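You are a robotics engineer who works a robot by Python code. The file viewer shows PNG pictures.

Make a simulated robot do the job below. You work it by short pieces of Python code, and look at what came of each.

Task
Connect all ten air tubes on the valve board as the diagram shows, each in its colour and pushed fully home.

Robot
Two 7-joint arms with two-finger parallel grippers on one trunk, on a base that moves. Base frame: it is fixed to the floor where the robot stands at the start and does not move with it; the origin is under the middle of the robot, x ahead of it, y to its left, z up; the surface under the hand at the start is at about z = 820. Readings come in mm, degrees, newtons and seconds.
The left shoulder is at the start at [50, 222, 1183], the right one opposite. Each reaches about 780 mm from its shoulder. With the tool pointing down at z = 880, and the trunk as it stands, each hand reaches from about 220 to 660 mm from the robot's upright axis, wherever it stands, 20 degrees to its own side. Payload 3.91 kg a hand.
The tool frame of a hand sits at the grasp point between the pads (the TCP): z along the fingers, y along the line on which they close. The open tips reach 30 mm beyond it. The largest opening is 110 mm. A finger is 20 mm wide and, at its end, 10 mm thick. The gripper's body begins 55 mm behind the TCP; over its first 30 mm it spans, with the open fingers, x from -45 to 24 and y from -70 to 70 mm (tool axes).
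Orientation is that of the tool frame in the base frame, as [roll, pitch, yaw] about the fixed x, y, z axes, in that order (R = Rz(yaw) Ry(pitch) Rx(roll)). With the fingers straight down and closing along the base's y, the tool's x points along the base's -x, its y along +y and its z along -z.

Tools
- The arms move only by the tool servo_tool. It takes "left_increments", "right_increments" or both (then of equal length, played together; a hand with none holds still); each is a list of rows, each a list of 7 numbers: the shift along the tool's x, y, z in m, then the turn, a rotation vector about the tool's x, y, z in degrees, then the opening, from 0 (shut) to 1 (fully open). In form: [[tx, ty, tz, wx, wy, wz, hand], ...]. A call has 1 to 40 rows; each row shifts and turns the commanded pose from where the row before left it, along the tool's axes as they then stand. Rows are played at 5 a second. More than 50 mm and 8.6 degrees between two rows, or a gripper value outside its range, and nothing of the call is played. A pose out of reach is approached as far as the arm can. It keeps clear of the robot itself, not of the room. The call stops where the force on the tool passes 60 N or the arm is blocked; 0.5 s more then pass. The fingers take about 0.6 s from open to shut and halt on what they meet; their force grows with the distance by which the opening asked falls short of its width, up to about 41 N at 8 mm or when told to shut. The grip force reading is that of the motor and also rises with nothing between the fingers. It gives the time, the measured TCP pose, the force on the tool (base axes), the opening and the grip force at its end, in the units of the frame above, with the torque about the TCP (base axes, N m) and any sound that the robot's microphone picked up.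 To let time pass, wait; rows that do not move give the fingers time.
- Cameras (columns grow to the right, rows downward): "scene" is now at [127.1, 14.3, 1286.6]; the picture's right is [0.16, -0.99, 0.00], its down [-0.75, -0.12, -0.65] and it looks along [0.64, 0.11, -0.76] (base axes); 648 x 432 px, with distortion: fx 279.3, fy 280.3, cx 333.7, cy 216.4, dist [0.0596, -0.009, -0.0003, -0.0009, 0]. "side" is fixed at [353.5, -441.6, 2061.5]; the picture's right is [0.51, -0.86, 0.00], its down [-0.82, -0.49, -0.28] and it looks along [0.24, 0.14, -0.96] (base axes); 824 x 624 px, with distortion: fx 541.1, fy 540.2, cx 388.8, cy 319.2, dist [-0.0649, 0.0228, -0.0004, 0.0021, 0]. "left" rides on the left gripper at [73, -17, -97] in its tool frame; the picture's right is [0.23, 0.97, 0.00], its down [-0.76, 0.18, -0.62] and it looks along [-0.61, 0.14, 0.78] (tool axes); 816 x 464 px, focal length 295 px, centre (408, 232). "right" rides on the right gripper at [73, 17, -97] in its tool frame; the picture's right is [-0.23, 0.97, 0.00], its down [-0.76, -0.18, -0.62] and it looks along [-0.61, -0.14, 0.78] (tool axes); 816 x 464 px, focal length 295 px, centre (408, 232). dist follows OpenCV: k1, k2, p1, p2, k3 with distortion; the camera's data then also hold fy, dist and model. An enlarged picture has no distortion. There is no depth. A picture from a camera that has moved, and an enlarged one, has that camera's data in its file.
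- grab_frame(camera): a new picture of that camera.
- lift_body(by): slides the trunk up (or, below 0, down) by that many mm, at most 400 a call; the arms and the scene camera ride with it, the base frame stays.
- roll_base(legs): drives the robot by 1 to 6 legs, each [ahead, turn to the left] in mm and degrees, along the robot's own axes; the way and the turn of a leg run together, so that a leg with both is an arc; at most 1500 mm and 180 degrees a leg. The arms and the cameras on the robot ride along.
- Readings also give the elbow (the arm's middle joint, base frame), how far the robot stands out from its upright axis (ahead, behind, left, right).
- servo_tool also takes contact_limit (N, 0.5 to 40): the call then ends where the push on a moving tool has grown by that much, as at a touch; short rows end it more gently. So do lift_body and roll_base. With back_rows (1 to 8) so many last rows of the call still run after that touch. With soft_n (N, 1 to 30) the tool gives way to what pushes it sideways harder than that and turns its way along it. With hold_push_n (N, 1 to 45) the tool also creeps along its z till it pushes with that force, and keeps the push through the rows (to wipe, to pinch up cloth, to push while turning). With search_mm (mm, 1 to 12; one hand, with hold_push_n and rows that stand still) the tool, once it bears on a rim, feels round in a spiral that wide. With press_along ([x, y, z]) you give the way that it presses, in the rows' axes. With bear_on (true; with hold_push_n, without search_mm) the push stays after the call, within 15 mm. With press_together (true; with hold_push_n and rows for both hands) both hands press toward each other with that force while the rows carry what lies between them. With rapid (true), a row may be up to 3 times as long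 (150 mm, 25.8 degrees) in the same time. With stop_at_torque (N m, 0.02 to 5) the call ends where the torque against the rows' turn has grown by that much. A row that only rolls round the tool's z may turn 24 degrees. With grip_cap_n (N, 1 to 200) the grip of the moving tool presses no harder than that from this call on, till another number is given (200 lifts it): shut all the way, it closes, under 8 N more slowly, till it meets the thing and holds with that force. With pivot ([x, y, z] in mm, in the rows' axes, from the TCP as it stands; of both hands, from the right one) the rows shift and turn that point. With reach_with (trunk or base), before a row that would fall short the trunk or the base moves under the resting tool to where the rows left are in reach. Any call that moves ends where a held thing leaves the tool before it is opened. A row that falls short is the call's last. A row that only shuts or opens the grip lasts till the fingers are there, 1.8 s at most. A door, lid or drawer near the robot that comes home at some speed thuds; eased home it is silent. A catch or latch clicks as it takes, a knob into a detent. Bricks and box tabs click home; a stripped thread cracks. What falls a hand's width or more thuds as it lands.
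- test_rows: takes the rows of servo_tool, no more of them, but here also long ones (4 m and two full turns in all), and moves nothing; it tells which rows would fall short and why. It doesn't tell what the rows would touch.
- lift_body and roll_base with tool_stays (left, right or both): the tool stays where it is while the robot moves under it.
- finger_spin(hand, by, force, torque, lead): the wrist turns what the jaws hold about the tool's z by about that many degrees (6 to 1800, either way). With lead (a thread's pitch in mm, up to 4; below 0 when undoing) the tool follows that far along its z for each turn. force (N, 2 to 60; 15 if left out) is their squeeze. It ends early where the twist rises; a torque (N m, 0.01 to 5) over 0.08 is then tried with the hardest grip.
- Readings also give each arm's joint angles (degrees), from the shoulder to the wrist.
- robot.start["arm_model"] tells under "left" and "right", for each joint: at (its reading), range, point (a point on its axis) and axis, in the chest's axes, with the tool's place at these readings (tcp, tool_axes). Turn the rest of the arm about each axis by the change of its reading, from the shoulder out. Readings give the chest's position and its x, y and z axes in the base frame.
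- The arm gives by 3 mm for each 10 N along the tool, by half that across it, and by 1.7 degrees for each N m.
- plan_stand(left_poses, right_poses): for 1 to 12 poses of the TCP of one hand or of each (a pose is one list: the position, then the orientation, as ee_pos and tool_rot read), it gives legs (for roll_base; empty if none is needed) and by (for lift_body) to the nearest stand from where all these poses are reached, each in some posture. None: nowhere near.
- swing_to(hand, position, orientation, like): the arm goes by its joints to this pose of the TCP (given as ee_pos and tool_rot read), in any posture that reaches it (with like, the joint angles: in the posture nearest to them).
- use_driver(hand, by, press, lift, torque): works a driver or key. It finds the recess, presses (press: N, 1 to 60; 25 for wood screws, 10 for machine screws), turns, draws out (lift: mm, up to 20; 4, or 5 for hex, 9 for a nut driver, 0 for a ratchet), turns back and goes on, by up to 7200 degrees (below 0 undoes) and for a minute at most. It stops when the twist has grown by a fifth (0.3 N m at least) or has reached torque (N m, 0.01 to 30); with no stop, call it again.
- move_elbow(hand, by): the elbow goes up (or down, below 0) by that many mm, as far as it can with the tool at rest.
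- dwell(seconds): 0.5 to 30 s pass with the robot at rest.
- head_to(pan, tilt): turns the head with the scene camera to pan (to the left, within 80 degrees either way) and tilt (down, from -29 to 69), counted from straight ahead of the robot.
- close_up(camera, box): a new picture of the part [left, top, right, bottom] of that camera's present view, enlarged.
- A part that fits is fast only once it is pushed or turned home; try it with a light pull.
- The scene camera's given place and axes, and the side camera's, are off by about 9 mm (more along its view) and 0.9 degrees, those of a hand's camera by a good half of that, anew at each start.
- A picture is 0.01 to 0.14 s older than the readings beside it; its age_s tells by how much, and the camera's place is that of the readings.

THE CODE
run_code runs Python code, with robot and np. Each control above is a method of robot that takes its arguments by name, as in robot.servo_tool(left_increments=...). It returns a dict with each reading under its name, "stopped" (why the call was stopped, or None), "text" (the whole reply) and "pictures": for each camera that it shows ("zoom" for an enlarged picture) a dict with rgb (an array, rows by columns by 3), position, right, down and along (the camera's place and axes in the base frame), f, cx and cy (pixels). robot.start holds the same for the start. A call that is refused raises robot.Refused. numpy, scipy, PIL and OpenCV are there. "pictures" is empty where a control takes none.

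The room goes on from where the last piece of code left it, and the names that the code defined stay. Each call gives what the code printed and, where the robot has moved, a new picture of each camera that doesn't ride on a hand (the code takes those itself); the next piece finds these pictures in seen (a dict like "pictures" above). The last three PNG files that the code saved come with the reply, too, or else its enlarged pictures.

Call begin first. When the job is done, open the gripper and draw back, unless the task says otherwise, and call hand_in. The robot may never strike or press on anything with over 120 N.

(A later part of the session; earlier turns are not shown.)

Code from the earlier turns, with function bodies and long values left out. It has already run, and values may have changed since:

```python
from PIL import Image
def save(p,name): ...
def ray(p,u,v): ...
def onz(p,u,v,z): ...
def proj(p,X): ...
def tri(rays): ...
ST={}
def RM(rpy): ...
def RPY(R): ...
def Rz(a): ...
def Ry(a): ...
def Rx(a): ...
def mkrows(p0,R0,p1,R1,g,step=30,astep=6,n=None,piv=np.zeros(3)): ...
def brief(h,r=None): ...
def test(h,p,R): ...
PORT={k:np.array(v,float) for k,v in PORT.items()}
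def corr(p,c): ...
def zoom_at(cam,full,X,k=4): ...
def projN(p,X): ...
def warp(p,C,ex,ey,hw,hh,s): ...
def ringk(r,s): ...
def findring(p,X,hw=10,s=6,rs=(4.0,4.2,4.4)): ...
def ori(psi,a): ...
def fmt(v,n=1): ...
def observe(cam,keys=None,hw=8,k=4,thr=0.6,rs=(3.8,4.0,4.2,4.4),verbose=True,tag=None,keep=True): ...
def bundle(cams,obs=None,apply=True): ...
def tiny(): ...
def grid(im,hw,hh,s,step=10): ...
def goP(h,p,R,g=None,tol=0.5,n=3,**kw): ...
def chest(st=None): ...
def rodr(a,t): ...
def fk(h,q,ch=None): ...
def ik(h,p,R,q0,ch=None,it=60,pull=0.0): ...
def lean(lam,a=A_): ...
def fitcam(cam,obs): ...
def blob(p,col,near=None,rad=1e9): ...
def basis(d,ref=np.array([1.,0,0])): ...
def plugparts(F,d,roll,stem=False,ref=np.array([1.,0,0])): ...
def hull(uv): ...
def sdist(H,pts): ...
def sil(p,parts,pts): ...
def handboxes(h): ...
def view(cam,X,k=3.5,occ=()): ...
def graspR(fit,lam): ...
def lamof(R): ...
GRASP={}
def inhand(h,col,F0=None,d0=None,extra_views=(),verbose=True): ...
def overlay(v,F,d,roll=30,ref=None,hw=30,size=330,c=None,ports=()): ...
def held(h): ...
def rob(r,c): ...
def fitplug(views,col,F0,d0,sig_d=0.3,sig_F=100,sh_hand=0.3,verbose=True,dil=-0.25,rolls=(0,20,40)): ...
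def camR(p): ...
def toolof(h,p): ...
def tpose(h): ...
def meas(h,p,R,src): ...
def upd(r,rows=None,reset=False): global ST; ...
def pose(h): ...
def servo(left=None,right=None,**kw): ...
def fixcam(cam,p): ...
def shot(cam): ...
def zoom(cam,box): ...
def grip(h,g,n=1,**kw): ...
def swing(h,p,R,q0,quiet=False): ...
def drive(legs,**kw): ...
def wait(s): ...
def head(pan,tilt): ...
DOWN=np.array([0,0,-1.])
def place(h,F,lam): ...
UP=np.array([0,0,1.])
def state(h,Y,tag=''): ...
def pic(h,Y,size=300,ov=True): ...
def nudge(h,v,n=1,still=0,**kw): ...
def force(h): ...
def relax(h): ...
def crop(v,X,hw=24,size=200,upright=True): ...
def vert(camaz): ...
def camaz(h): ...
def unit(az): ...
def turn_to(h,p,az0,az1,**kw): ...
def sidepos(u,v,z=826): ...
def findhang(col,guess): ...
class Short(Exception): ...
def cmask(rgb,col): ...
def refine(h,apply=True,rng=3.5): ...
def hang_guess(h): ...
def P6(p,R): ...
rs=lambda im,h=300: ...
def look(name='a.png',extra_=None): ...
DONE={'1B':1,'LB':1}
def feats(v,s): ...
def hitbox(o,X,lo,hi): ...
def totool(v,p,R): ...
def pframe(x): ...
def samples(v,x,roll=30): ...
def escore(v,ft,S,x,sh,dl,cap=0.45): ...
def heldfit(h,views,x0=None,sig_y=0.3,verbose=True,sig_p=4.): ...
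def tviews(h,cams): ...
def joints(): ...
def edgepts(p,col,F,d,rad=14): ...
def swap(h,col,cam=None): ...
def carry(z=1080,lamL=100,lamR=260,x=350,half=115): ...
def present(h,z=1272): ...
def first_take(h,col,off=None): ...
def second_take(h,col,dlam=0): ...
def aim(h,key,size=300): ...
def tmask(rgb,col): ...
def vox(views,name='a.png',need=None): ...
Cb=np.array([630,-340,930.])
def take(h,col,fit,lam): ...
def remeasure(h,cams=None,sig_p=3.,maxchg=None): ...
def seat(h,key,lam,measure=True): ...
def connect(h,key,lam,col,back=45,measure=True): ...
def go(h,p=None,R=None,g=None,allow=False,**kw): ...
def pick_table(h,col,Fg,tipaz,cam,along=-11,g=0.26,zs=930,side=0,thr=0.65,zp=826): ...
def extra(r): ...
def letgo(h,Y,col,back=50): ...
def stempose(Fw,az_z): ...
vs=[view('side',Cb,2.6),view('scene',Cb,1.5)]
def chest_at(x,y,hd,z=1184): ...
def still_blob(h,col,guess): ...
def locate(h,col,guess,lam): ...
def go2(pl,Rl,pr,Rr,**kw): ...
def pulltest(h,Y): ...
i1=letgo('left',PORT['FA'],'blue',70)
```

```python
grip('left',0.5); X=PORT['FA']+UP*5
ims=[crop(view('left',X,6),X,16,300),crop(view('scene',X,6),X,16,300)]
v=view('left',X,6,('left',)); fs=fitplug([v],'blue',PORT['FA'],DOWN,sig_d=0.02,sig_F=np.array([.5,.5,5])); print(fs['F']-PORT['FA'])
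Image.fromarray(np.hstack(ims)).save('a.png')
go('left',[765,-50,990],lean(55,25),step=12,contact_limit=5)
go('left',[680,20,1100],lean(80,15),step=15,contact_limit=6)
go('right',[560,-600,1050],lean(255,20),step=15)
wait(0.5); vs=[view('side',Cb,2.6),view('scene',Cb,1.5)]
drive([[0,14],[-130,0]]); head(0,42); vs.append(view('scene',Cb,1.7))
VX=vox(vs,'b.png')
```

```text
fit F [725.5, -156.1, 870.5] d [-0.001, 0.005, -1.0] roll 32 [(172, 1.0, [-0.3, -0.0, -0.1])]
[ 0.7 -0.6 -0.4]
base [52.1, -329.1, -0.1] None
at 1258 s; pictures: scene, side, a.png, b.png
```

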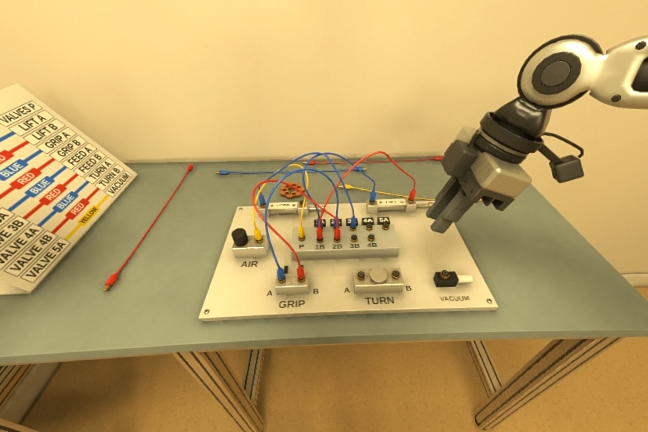

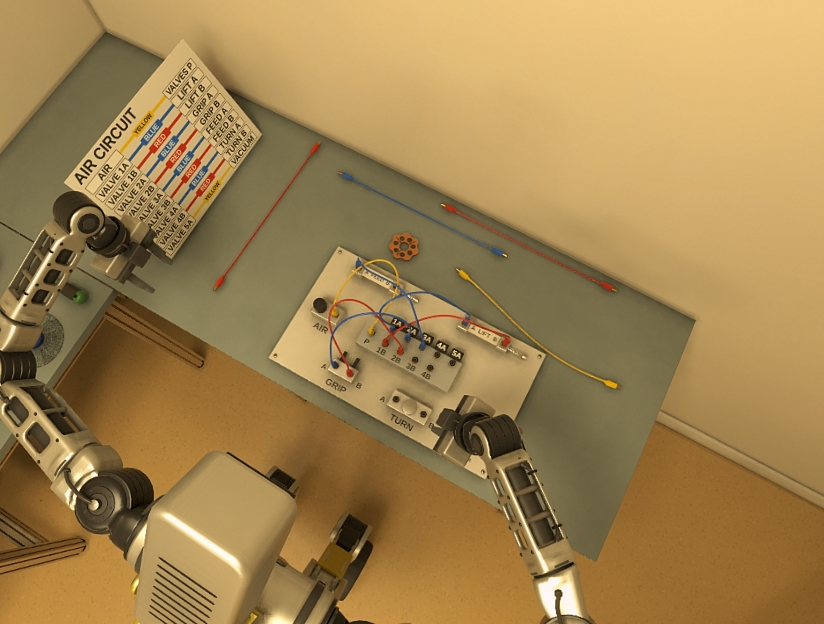

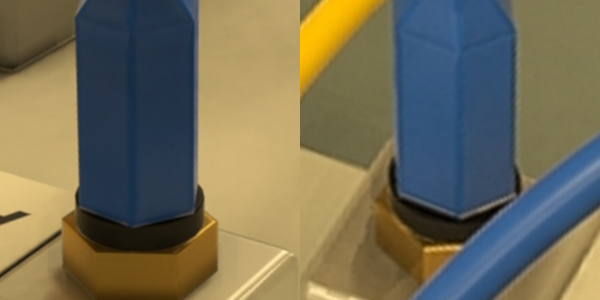

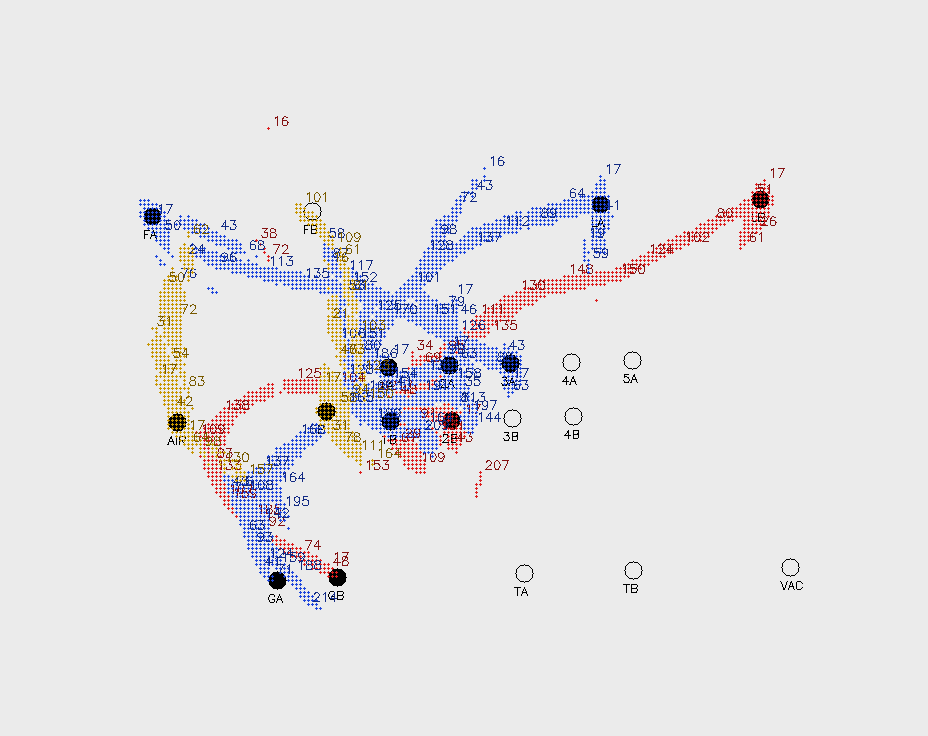

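```python
go('left',[500,90,1050],vert(170),step=20)
drive([[0,10]])
Fg=sidepos(219,286); go('left',[530,125,1000],vert(181)); joints()
im=pick_table('left','red',Fg+[3,0,0],181,181); joints(); Image.fromarray(im).save('a.png')
go('left',[520,115,950],step=12); go('left',[500,85,1130],step=18); go('left',[440,50,1280],ori(-10,-10),step=18); joints()
go('left',[315,10,1285],ori(-30,-8),step=15,astep=3); joints()
go('right',[500,-540,1090],lean(255,20))
drive([[0,-10],[-97,0]]); head(0,50)
go('left',present('left',1280),vert(92),step=15,astep=3); joints()
go('right',[365,-480,1000],lean(260)); wait(1)
```

```text
base [48.0, -329.0, 9.7] None
qL [88.0, 47.0, -84.0, 64.0, 87.0, -93.0, 7.0] qR [116.0, 51.0, -115.0, 106.0, 118.0, -67.0, -42.0]
blob [533.8, 125.5, 826.0]
fit F [521.4, 125.5, 825.6] d [-1.0, -0.009, 0.0] roll 30 [(154, 0.92, [-0.0, 0.1, -0.2])]
width 12.3 41.0 [-0.4, 0.7, 0.2]
qL [73.0, 42.0, -87.0, 55.0, 84.0, -76.0, 4.0] qR [116.0, 51.0, -115.0, 106.0, 118.0, -67.0, -42.0]
qL [143.0, 35.0, -128.0, 65.0, 128.0, -115.0, 1.0] qR [116.0, 51.0, -115.0, 106.0, 118.0, -67.0, -42.0]
qL [162.0, 50.0, -127.0, 99.0, 135.0, -116.0, 2.0] qR [116.0, 51.0, -115.0, 106.0, 118.0, -67.0, -42.0]
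base [-44.1, -328.3, -0.3] None
qL [144.0, 30.0, -106.0, 92.0, 137.0, -102.0, -28.0] qR [128.0, 73.0, -117.0, 112.0, 113.0, -77.0, -28.0]
at 1291 s; pictures: scene, side, a.png
```

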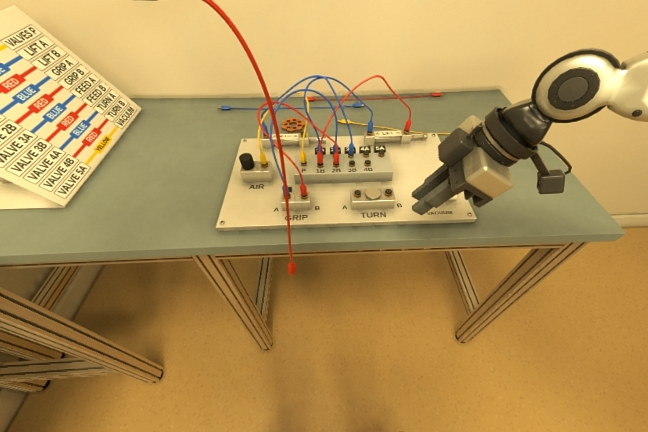

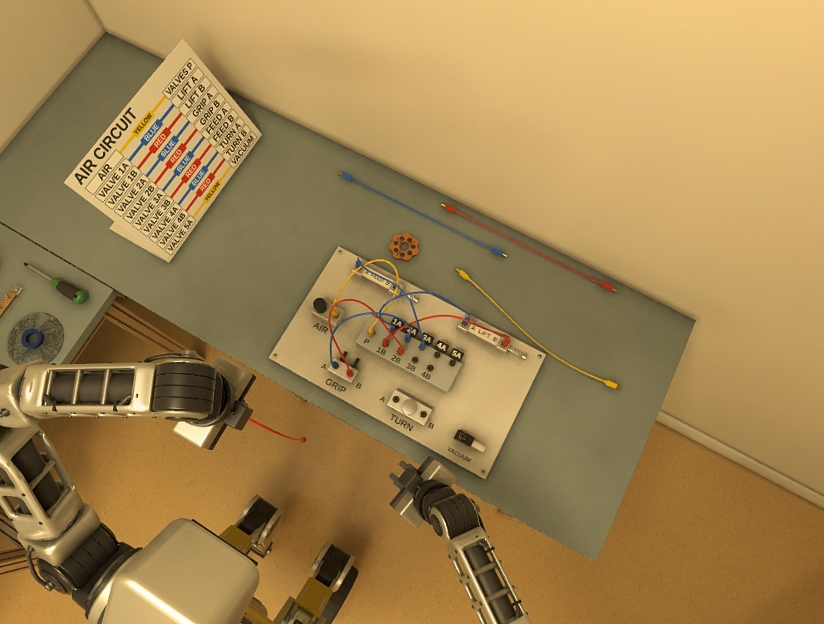

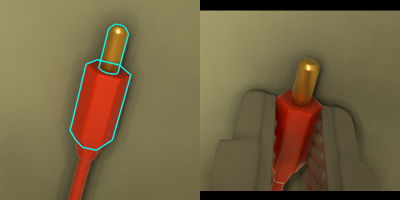

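```python
im1=first_take('left','red',off=np.array([0,-55,0]))
swap('left','red')
im2=second_take('left','red',dlam=0)
Image.fromarray(np.vstack([im1,im2])).save('a.png')
carry(1110,105,250)
```

```text
guess [318.2, -267.6, 858.9]
blob [319.6, -284.0, 860.1] [0.2, 0.2] depth by size [234.0, 197.0] 219
fit F [320.3, -281.4, 847.3] d [-0.0, 0.046, -0.999] roll 55 [(222, 1.0, [0.1, -0.2, -0.2]), (212, 0.96, [-0.1, 0.2, -0.2])]
grasp a 30.0
pre [10.8, -0.3, 33.8] [0.497, -0.004, 0.868] [(185, 0.96, [0.0, 0.0, -0.3])] moved [0.3, -0.7, -0.1]
lam 245 width 11.0 gf 40.8
held right [9.4, -0.2, 36.0] a 31.9 change [-1.4, -0.2, 2.1] 2.1 [0.35]
qL [144.0, 30.0, -106.0, 92.0, 137.0, -102.0, -28.0] qR [87.0, 23.0, -115.0, 115.0, 52.0, -41.0, 46.0]
qL [129.0, 47.0, -122.0, 110.0, 114.0, -80.0, -36.0] qR [137.0, 32.0, -102.0, 100.0, 131.0, -98.0, -24.0]
guess [314.4, -370.0, 857.9]
blob [310.0, -388.0, 857.3] [0.3, 0.3] depth by size [252.0, 264.0] 255
fit F [310.2, -387.9, 843.8] d [-0.036, -0.074, -0.997] roll 27 [(199, 1.0, [-0.0, -0.0, -0.3]), (206, 0.97, [0.0, 0.0, -0.1])]
grasp a 30.0
pre [8.8, -0.6, 34.4] [0.495, 0.006, 0.869] [(163, 0.95, [-0.0, 0.0, -0.3])] moved [-0.1, -0.7, -0.2]
lam 94 width 10.8 gf 40.9
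held left [8.8, 0.1, 33.2] a 30.2 change [0.0, 0.1, -1.2] 0.5 [0.35]
qL [89.0, 21.0, -120.0, 107.0, 82.0, -28.0, 2.0] qR [138.0, 33.0, -103.0, 100.0, 131.0, -97.0, -24.0]
at 1341 s; pictures: scene, side, a.png
```

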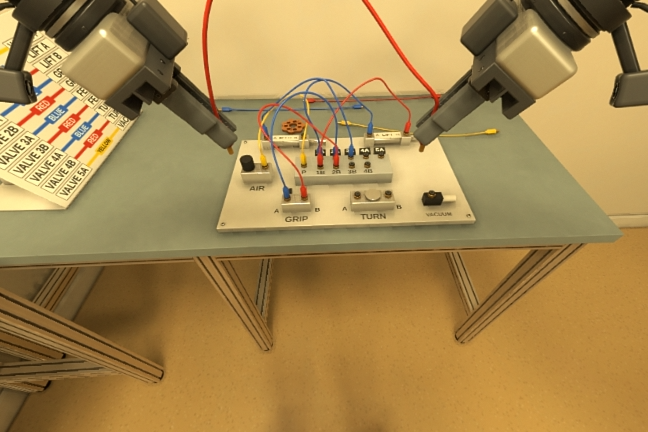

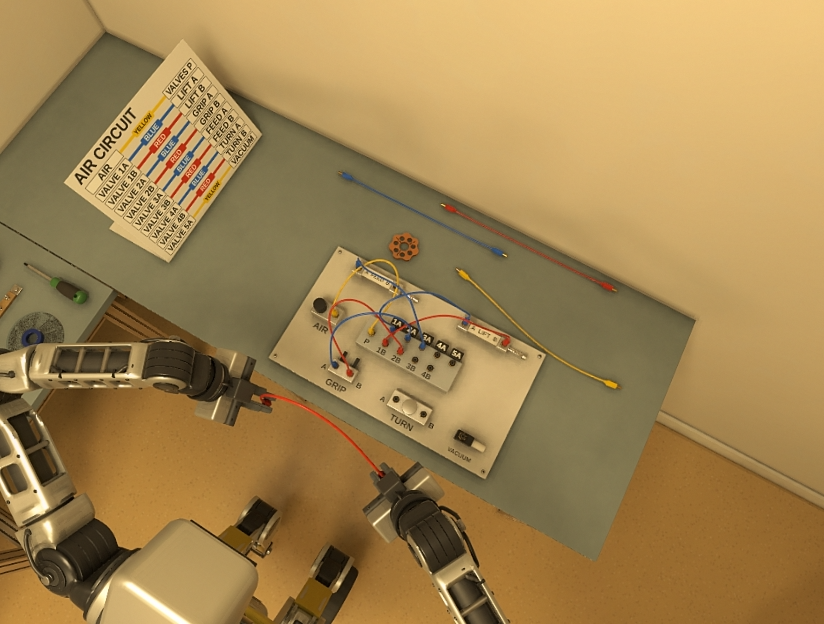

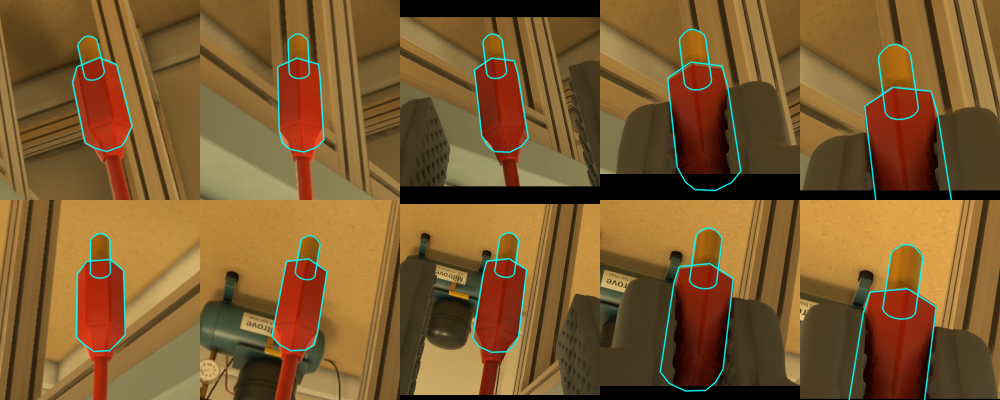

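```python
import inspect
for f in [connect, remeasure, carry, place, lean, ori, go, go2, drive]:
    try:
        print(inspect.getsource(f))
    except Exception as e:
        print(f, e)
print(pose('left'), pose('right'))
print(joints())
print(held, GRASP)
```

```text
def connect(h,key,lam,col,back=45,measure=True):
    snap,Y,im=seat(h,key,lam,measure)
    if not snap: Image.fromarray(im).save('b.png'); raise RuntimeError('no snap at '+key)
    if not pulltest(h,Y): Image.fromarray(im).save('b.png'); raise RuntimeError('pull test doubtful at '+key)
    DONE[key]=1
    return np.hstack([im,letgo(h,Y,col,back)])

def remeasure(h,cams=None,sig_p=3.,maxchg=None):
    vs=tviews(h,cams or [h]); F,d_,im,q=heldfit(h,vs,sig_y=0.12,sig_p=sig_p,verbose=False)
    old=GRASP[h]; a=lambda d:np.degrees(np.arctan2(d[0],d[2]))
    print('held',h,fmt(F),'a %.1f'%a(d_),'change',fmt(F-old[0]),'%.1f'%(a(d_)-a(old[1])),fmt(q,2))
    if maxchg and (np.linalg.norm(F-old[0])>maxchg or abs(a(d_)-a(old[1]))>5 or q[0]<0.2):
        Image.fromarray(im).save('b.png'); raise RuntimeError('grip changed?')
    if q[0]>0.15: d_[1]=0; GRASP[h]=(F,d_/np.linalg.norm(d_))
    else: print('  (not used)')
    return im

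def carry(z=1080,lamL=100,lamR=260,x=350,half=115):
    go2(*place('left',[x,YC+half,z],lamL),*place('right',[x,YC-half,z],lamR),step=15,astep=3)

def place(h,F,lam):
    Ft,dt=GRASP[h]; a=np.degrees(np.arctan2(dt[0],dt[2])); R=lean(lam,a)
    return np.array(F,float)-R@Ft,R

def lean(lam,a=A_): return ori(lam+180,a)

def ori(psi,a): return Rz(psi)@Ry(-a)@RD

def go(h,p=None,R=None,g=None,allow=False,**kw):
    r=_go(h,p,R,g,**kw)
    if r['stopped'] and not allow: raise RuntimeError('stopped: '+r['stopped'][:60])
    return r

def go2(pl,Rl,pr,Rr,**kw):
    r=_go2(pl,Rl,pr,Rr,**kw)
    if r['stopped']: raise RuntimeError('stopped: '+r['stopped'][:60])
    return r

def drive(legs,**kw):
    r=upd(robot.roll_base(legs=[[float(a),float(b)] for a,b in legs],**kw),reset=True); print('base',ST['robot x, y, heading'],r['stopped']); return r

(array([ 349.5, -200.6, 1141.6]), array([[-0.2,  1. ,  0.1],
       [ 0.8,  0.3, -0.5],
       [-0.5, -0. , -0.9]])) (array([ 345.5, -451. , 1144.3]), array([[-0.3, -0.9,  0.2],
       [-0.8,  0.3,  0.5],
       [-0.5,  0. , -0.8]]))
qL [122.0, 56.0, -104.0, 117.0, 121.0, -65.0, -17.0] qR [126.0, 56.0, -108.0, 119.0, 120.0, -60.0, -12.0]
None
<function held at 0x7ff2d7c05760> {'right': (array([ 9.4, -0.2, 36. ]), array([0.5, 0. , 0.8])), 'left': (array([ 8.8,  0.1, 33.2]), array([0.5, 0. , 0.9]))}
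at 1341 s; pictures: none, as the robot has not moved
```

```python
drive([[238,0],[0,-28]])
brief('left');brief('right');joints()
a=remeasure('left',['left','right']); b=remeasure('right',['right','left'])
head(10,55)
look(extra_=np.hstack([a,b]))
```

```text
base [191.1, -331.0, -28.0] None
left pos [600.9, -400.0, 1141.9] rot [179.9, 30.6, 76.9] F [0.3, 0.1, -0.3] w 10.8 gf 41.3 stop None
right pos [482.1, -619.0, 1145.4] rot [179.9, 32.1, -137.5] F [0.1, -0.8, -0.2] w 11.0 gf 40.6 stop None
qL [122.0, 56.0, -104.0, 117.0, 120.0, -64.0, -17.0] qR [126.0, 56.0, -107.0, 119.0, 119.0, -60.0, -12.0]
held left [8.9, 0.0, 32.9] a 29.3 change [0.1, -0.0, -0.3] -0.8 [0.36, 0.32]
held right [9.2, -0.2, 35.5] a 26.8 change [-0.1, -0.0, -0.5] -5.1 [0.35, 0.35]
at 1346 s; pictures: scene, side, a.png
```

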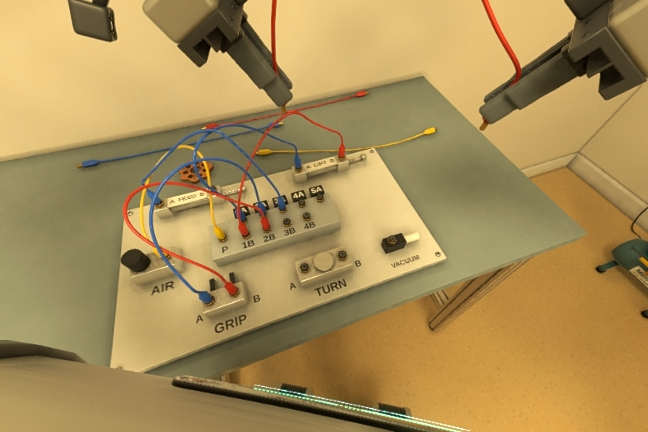

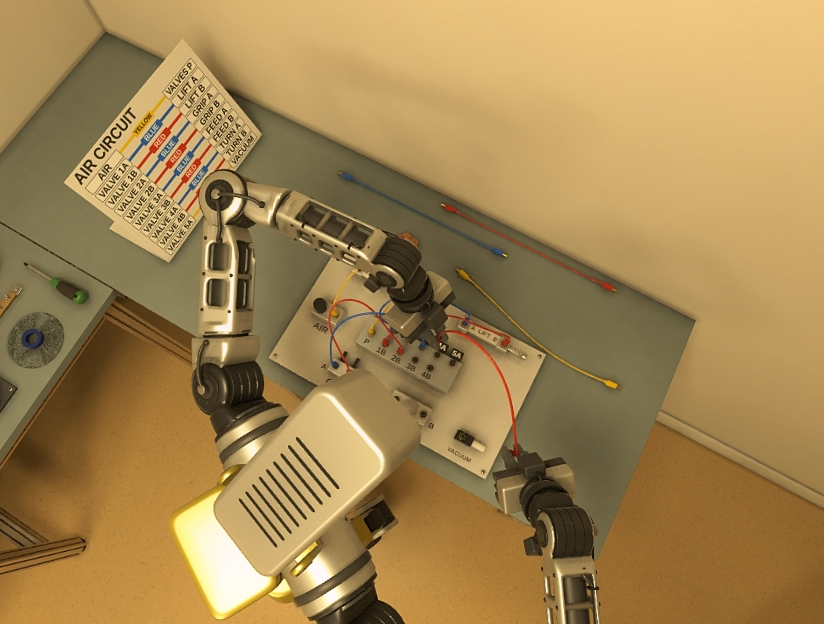

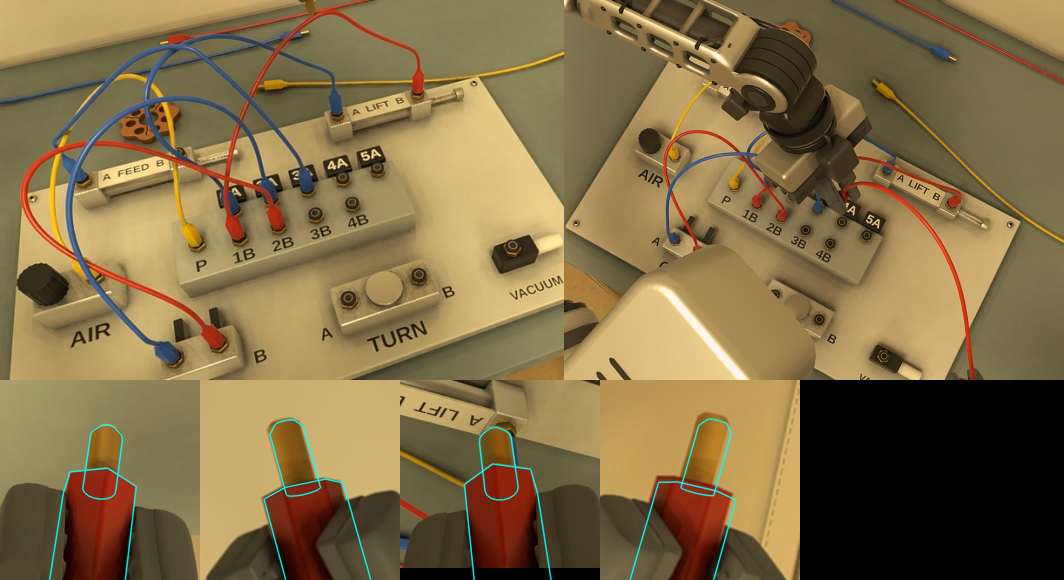

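```python
go2(*place('left',[680,-270,1120],70),*place('right',[545,-480,1050],250),step=12,astep=3)
go2(*place('left',[700,-240,1110],70),*place('right',[575,-420,950],255),step=10,astep=3)
joints()
b=remeasure('right',['right','scene'])
look(extra_=b)
```

```text
qL [120.0, 77.0, -102.0, 99.0, 124.0, -89.0, -55.0] qR [102.0, 12.0, -109.0, 97.0, 113.0, -48.0, -28.0]
held right [9.0, -0.1, 36.5] a 26.8 change [-0.2, 0.1, 1.0] 0.0 [0.33, 0.0]
at 1353 s; pictures: scene, side, a.png
```

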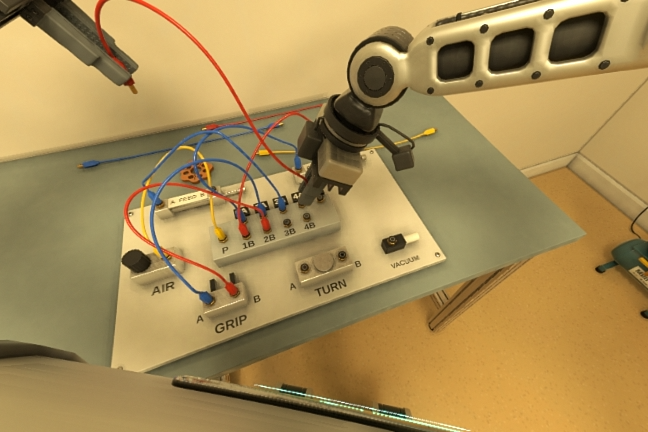

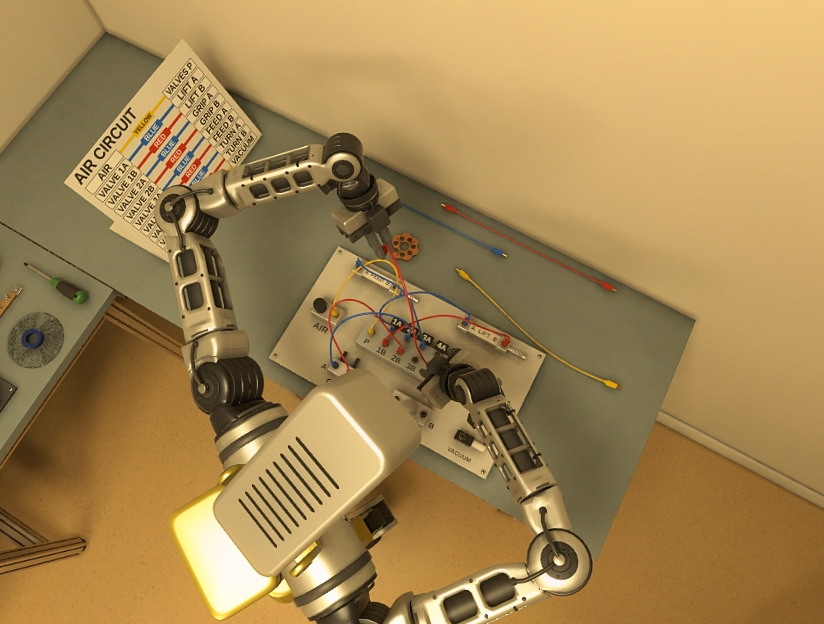

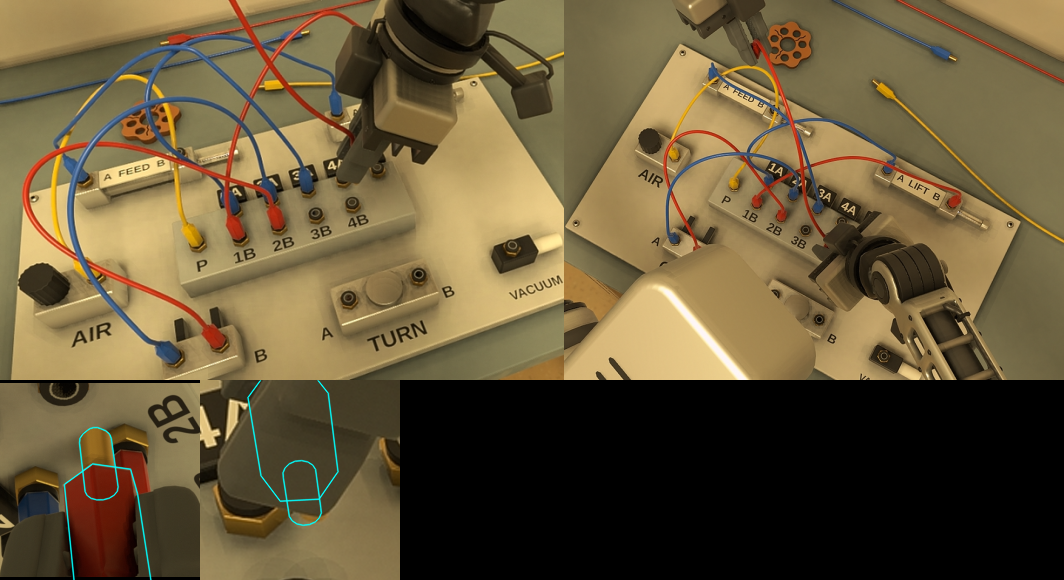

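```python
go(('right'),*place('right',[588,-400,925],255),step=8,contact_limit=5)
go(('right'),*place('right',PORT['3B']+UP*36,255),step=6,contact_limit=5)
brief('right')
v=view('right',PORT['3B']+UP*10,2.5); w=view('left',PORT['3B']+UP*60,2.5)
look(extra_=np.hstack([rs(v['rgb'],300),rs(w['rgb'],300)]))
```

```text
right pos [595.5, -387.5, 949.0] rot [-180.0, 26.7, -105.0] F [0.1, 0.8, 0.6] w 11.0 gf 41.0 stop None
at 1356 s; pictures: scene, side, a.png
```

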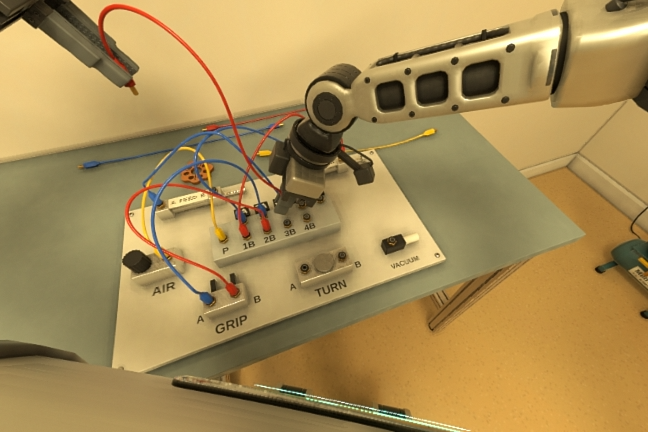

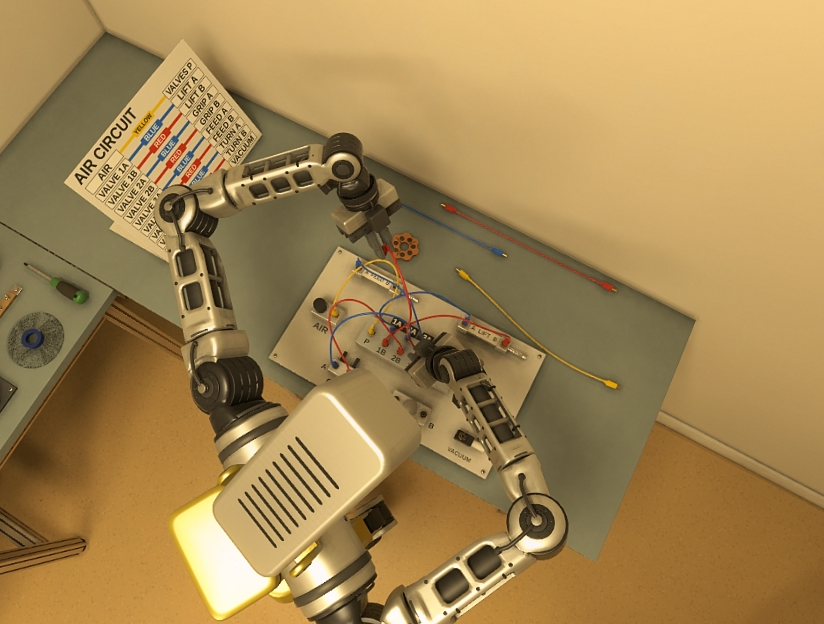

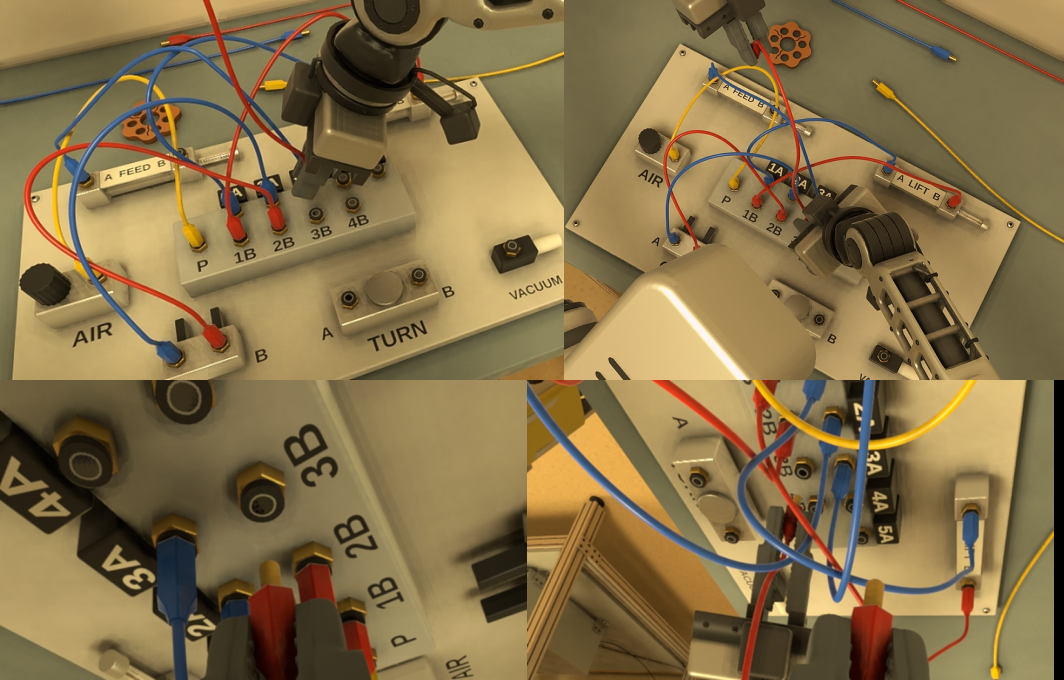

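```python
im=connect('right','3B',255,'red',back=55)
joints(); look(extra_=im)
```

```text
held right [8.9, -0.2, 36.3] a 27.9 change [-0.1, -0.1, -0.3] 1.1 [0.35]
3B ring 0.86 off [-0.2, 0.0, -0.1] tip-ring [0.3, -0.1, 9.4]
3B ring 0.66 off [-0.0, -0.0, -0.0] tip-ring [-0.1, 0.2, 5.1]
  ['the right tool went since the first touch: [1.0, 1.7, -5.9]', 'heard: snap']
in face-port [0.8, 0.5, 0.5] F [-1.3, 0.3, 3.0] M [0.05, 0.06, -0.01] w 11.0 | stopped in row 3 (right hand): it sank and bears again, or is held fro
pull [-2.6, 0.3, -7.8] 3.0 push [-3.6, -2.5, 7.3]
relaxed face-port [-0.1, 1.5, -0.3] F [0.1, 0.6, -0.9] M [0.04, 0.0, -0.01] w 11.0 | 
qL [119.0, 77.0, -102.0, 100.0, 124.0, -88.0, -56.0] qR [92.0, 11.0, -111.0, 91.0, 106.0, -46.0, -32.0]
at 1384 s; pictures: scene, side, a.png
```

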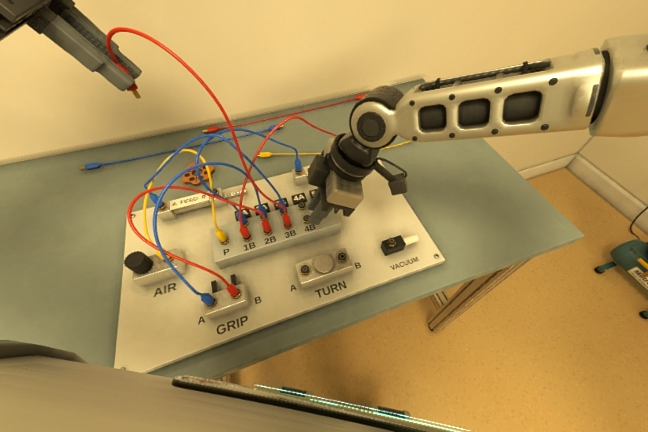

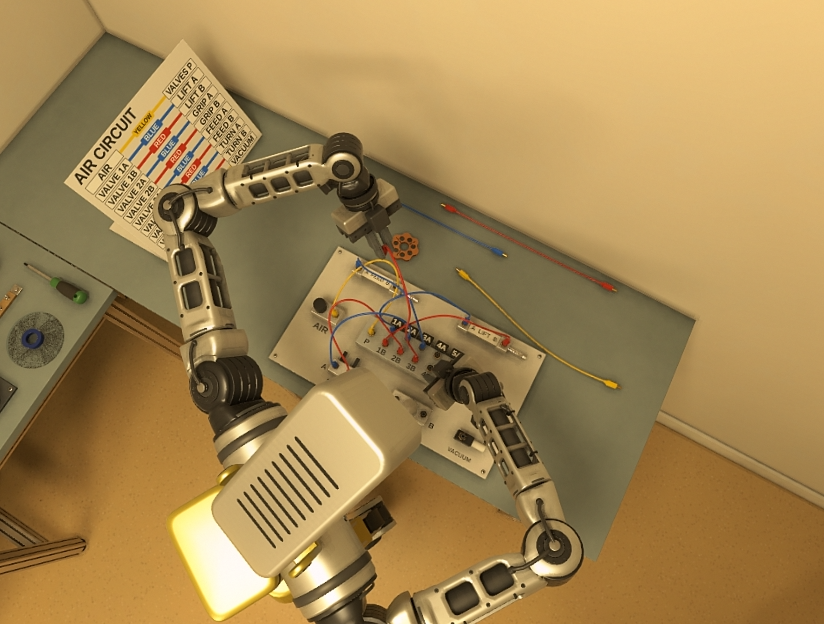

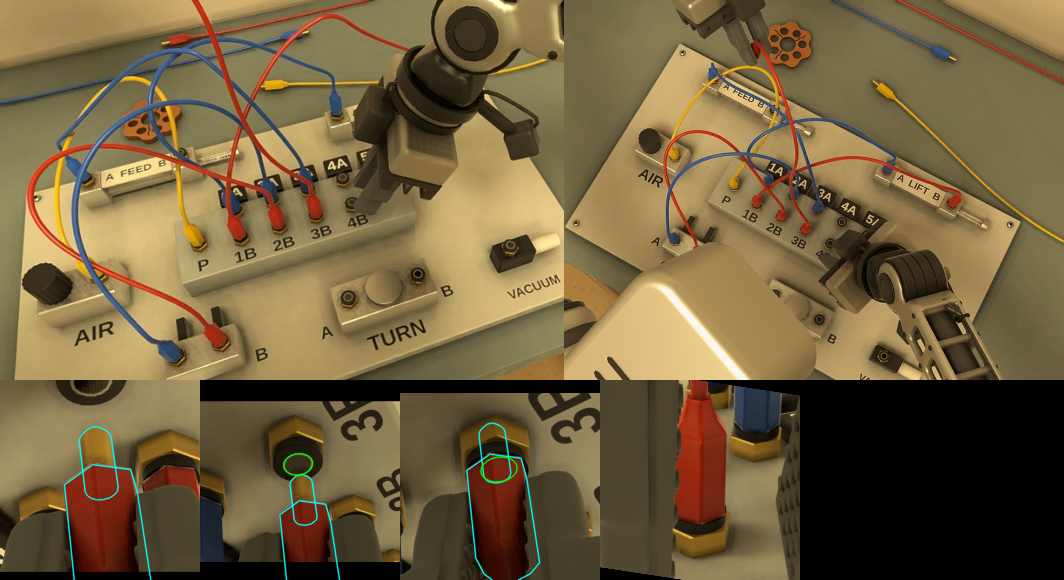

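```python
p,R=pose('right')
go('right',p+unit(235)*70+UP*25,R,step=10,contact_limit=5)
go('right',[500,-590,1060],R,step=15,contact_limit=6)
vs=[view('scene',np.array([660,-280,960.]),2.0),view('side',np.array([660,-280,960.]),3.2)]
out=vox(vs,'b.png')
Image.fromarray(np.hstack([rs(v['rgb'],480) for v in vs])).save('a.png'); joints()
```

```text
qL [119.0, 77.0, -103.0, 100.0, 124.0, -88.0, -56.0] qR [107.0, 44.0, -104.0, 110.0, 119.0, -65.0, -45.0]
at 1394 s; pictures: scene, side, b.png, a.png
```

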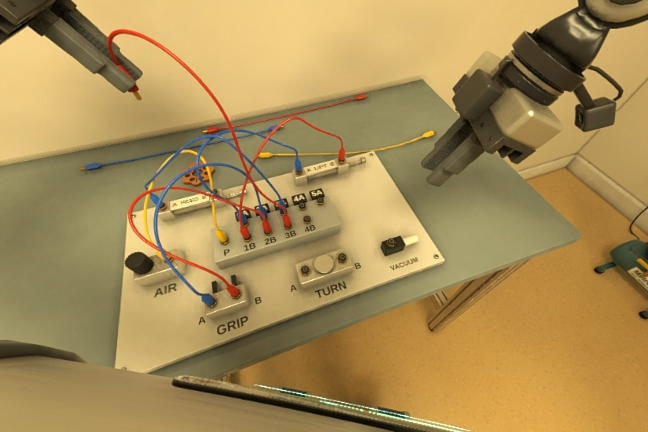

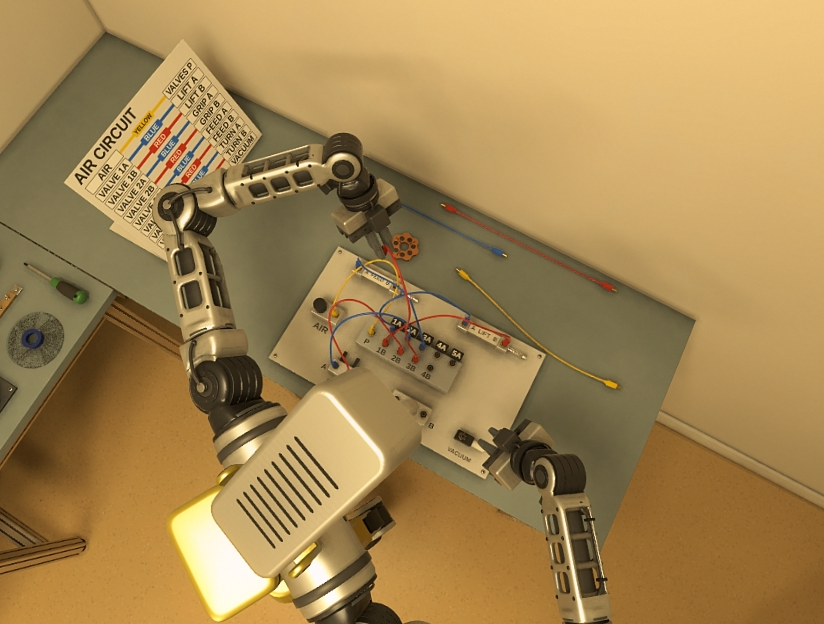

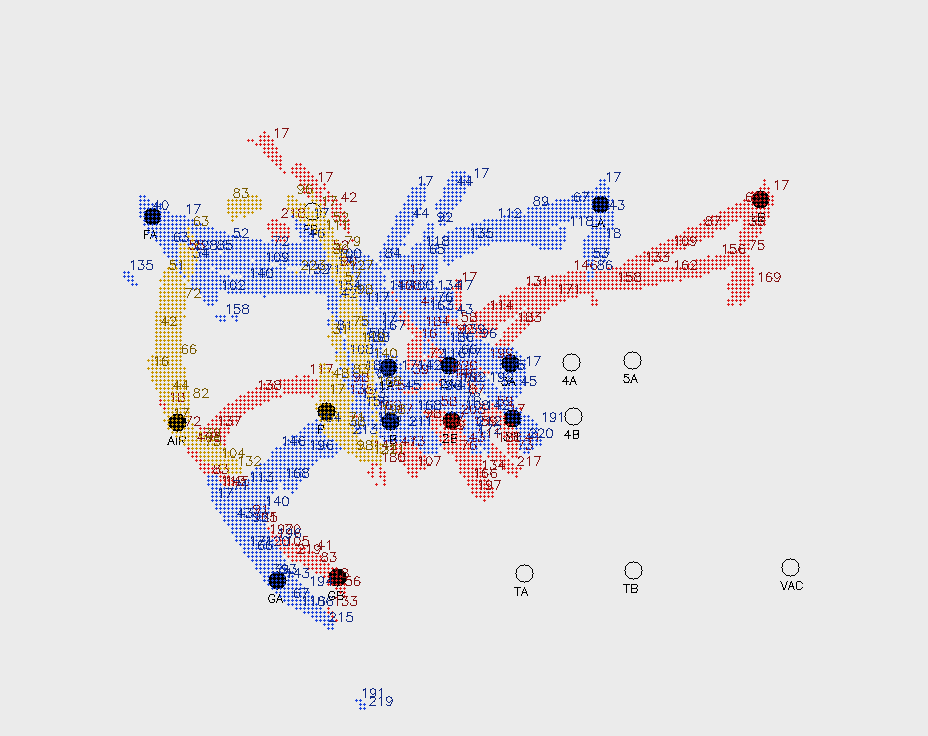

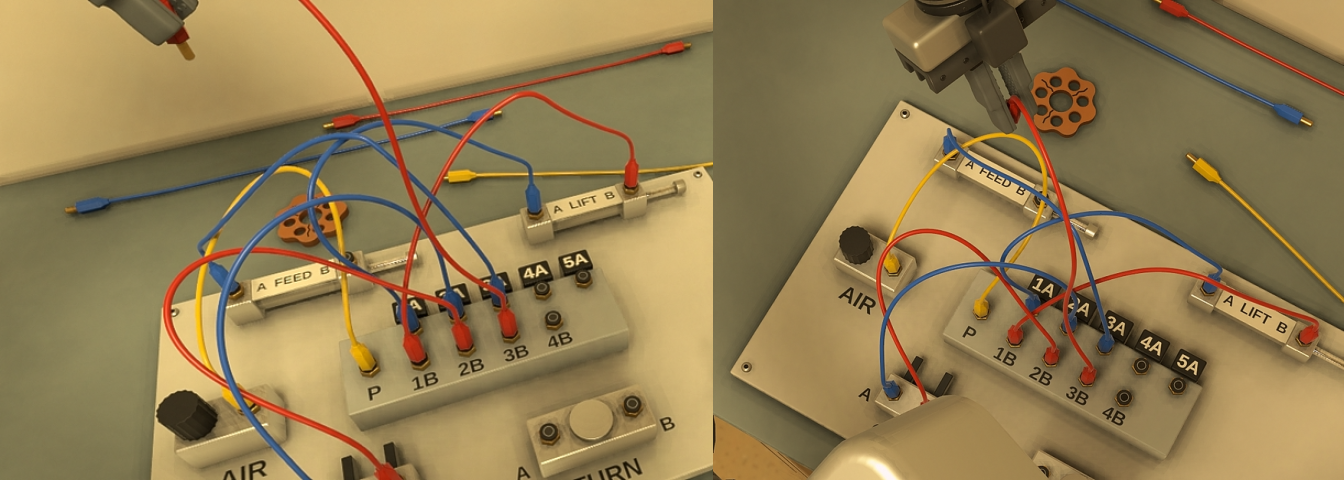

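```python
q=np.array(ST['left_joint angles'],float)
for F,lam in [([740,-255,1090],50),([775,-265,1040],25),([785,-265,980],15),([780,-262,925],10),([750,-258,910],10),(PORT['FB']+UP*36,10),(PORT['FB'],10),(PORT['FB']+UP*14+unit(10)*45,10)]:
    p,R=place('left',F,lam); q,e,el=ik('left',p,R,q); print(fmt(F,0),lam,fmt(q,0),round(e,1),fmt(el,0))
print(chest())
```

```text
[740.0, -255.0, 1090.0] 50 [113.0, 64.0, -105.0, 80.0, 128.0, -94.0, -83.0] 0.3 [586.0, 7.0, 1250.0]
[775.0, -265.0, 1040.0] 25 [103.0, 48.0, -107.0, 58.0, 127.0, -103.0, -116.0] 0.0 [624.0, -67.0, 1240.0]
[785.0, -265.0, 980.0] 15 [96.0, 43.0, -108.0, 50.0, 124.0, -102.0, -131.0] 0.1 [634.0, -97.0, 1213.0]
[780.0, -262.0, 925.0] 10 [90.0, 41.0, -109.0, 49.0, 123.0, -98.0, -137.0] 0.1 [636.0, -105.0, 1189.0]
[750.0, -258.0, 910.0] 10 [90.0, 47.0, -109.0, 62.0, 122.0, -92.0, -132.0] 0.1 [629.0, -73.0, 1190.0]
[728.0, -255.0, 907.0] 10 [91.0, 51.0, -110.0, 71.0, 121.0, -90.0, -128.0] 0.0 [622.0, -54.0, 1192.0]
[728.0, -255.0, 871.0] 10 [86.0, 50.0, -110.0, 68.0, 121.0, -86.0, -130.0] 0.0 [625.0, -62.0, 1176.0]
[772.0, -248.0, 885.0] 10 [86.0, 43.0, -109.0, 50.0, 122.0, -93.0, -139.0] 0.3 [633.0, -94.0, 1173.0]
(array([ 193.4, -327.4, 1196.3]), array([[ 0.9,  0.5, -0. ],
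       [-0.5,  0.9,  0. ],
       [ 0. ,  0. ,  1. ]]))
at 1394 s; pictures: none, as the robot has not moved
```

```python
go('left',*place('left',[740,-258,1090],50),step=12,astep=4,contact_limit=5)
go('left',*place('left',[775,-272,1040],25),step=12,astep=4,contact_limit=5)
go('left',*place('left',[783,-272,980],15),step=10,astep=3,contact_limit=5)
brief('left'); joints()
b=remeasure('left',['left','right'])
v=view('left',PORT['FB']+UP*40,2); w=view('right',PORT['FB']+UP*80,3)
look(extra_=np.hstack([rs(v['rgb'],200),rs(w['rgb'],200),b]))
```

```text
left pos [792.2, -269.7, 1013.4] rot [-180.0, 29.1, 14.9] F [0.4, 0.6, 0.5] w 10.8 gf 41.6 stop None
qL [94.0, 43.0, -103.0, 50.0, 122.0, -103.0, -129.0] qR [107.0, 44.0, -104.0, 110.0, 119.0, -65.0, -45.0]
held left [8.5, 0.0, 33.9] a 29.9 change [-0.5, 0.0, 1.0] 0.5 [0.33, 0.02]
at 1402 s; pictures: scene, side, a.png
```

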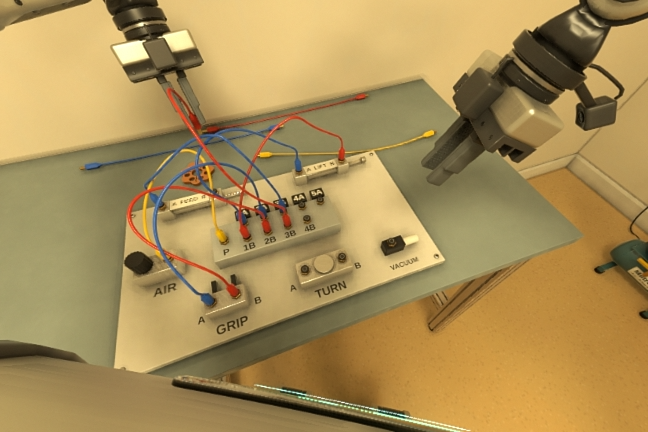

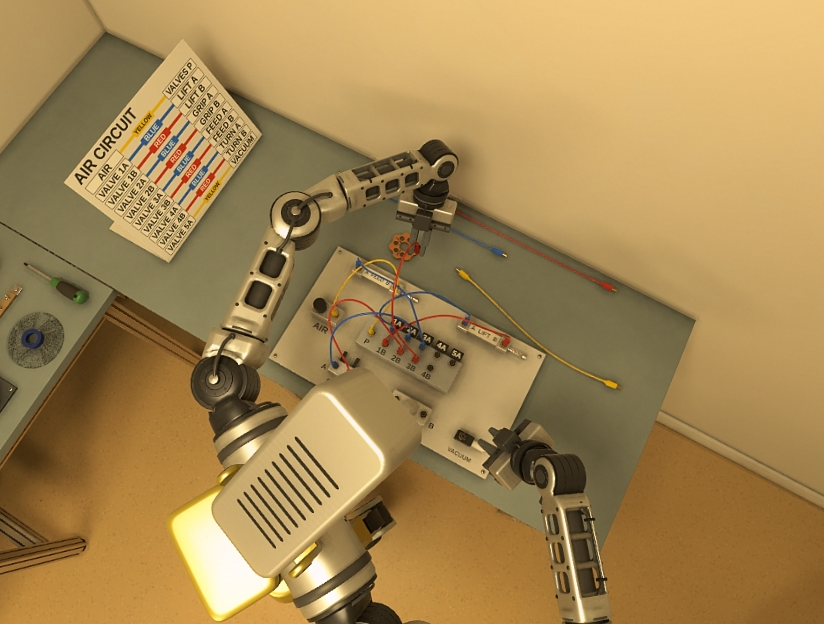

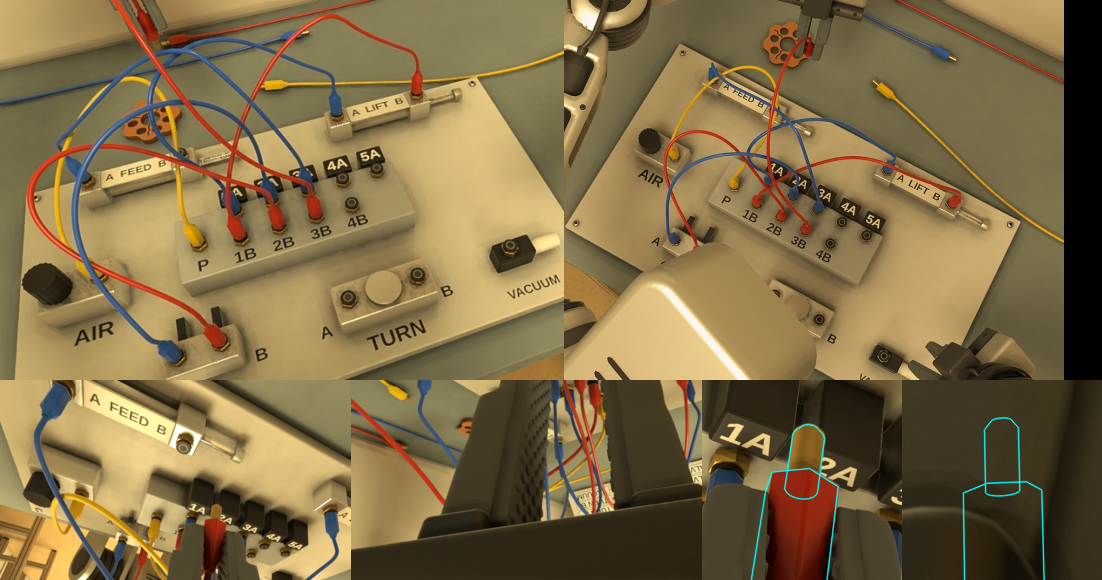

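```python
go('left',*place('left',[776,-264,920],10),step=8,astep=3,contact_limit=4)
go('left',*place('left',[750,-259,908],10),step=6,contact_limit=4)
go('left',*place('left',PORT['FB']+UP*34,10),step=5,contact_limit=4)
brief('left'); joints()
v=view('left',PORT['FB']+UP*20,2); w=view('scene',PORT['FB']+UP*70,4)
look(extra_=np.hstack([rs(v['rgb'],320),rs(w['rgb'],320)]))
```

```text
left pos [738.2, -254.2, 938.1] rot [-180.0, 30.0, 10.1] F [-0.7, 0.3, 0.3] w 10.8 gf 41.2 stop None
qL [88.0, 51.0, -106.0, 69.0, 119.0, -91.0, -128.0] qR [108.0, 44.0, -105.0, 110.0, 120.0, -64.0, -45.0]
at 1408 s; pictures: scene, side, a.png
```

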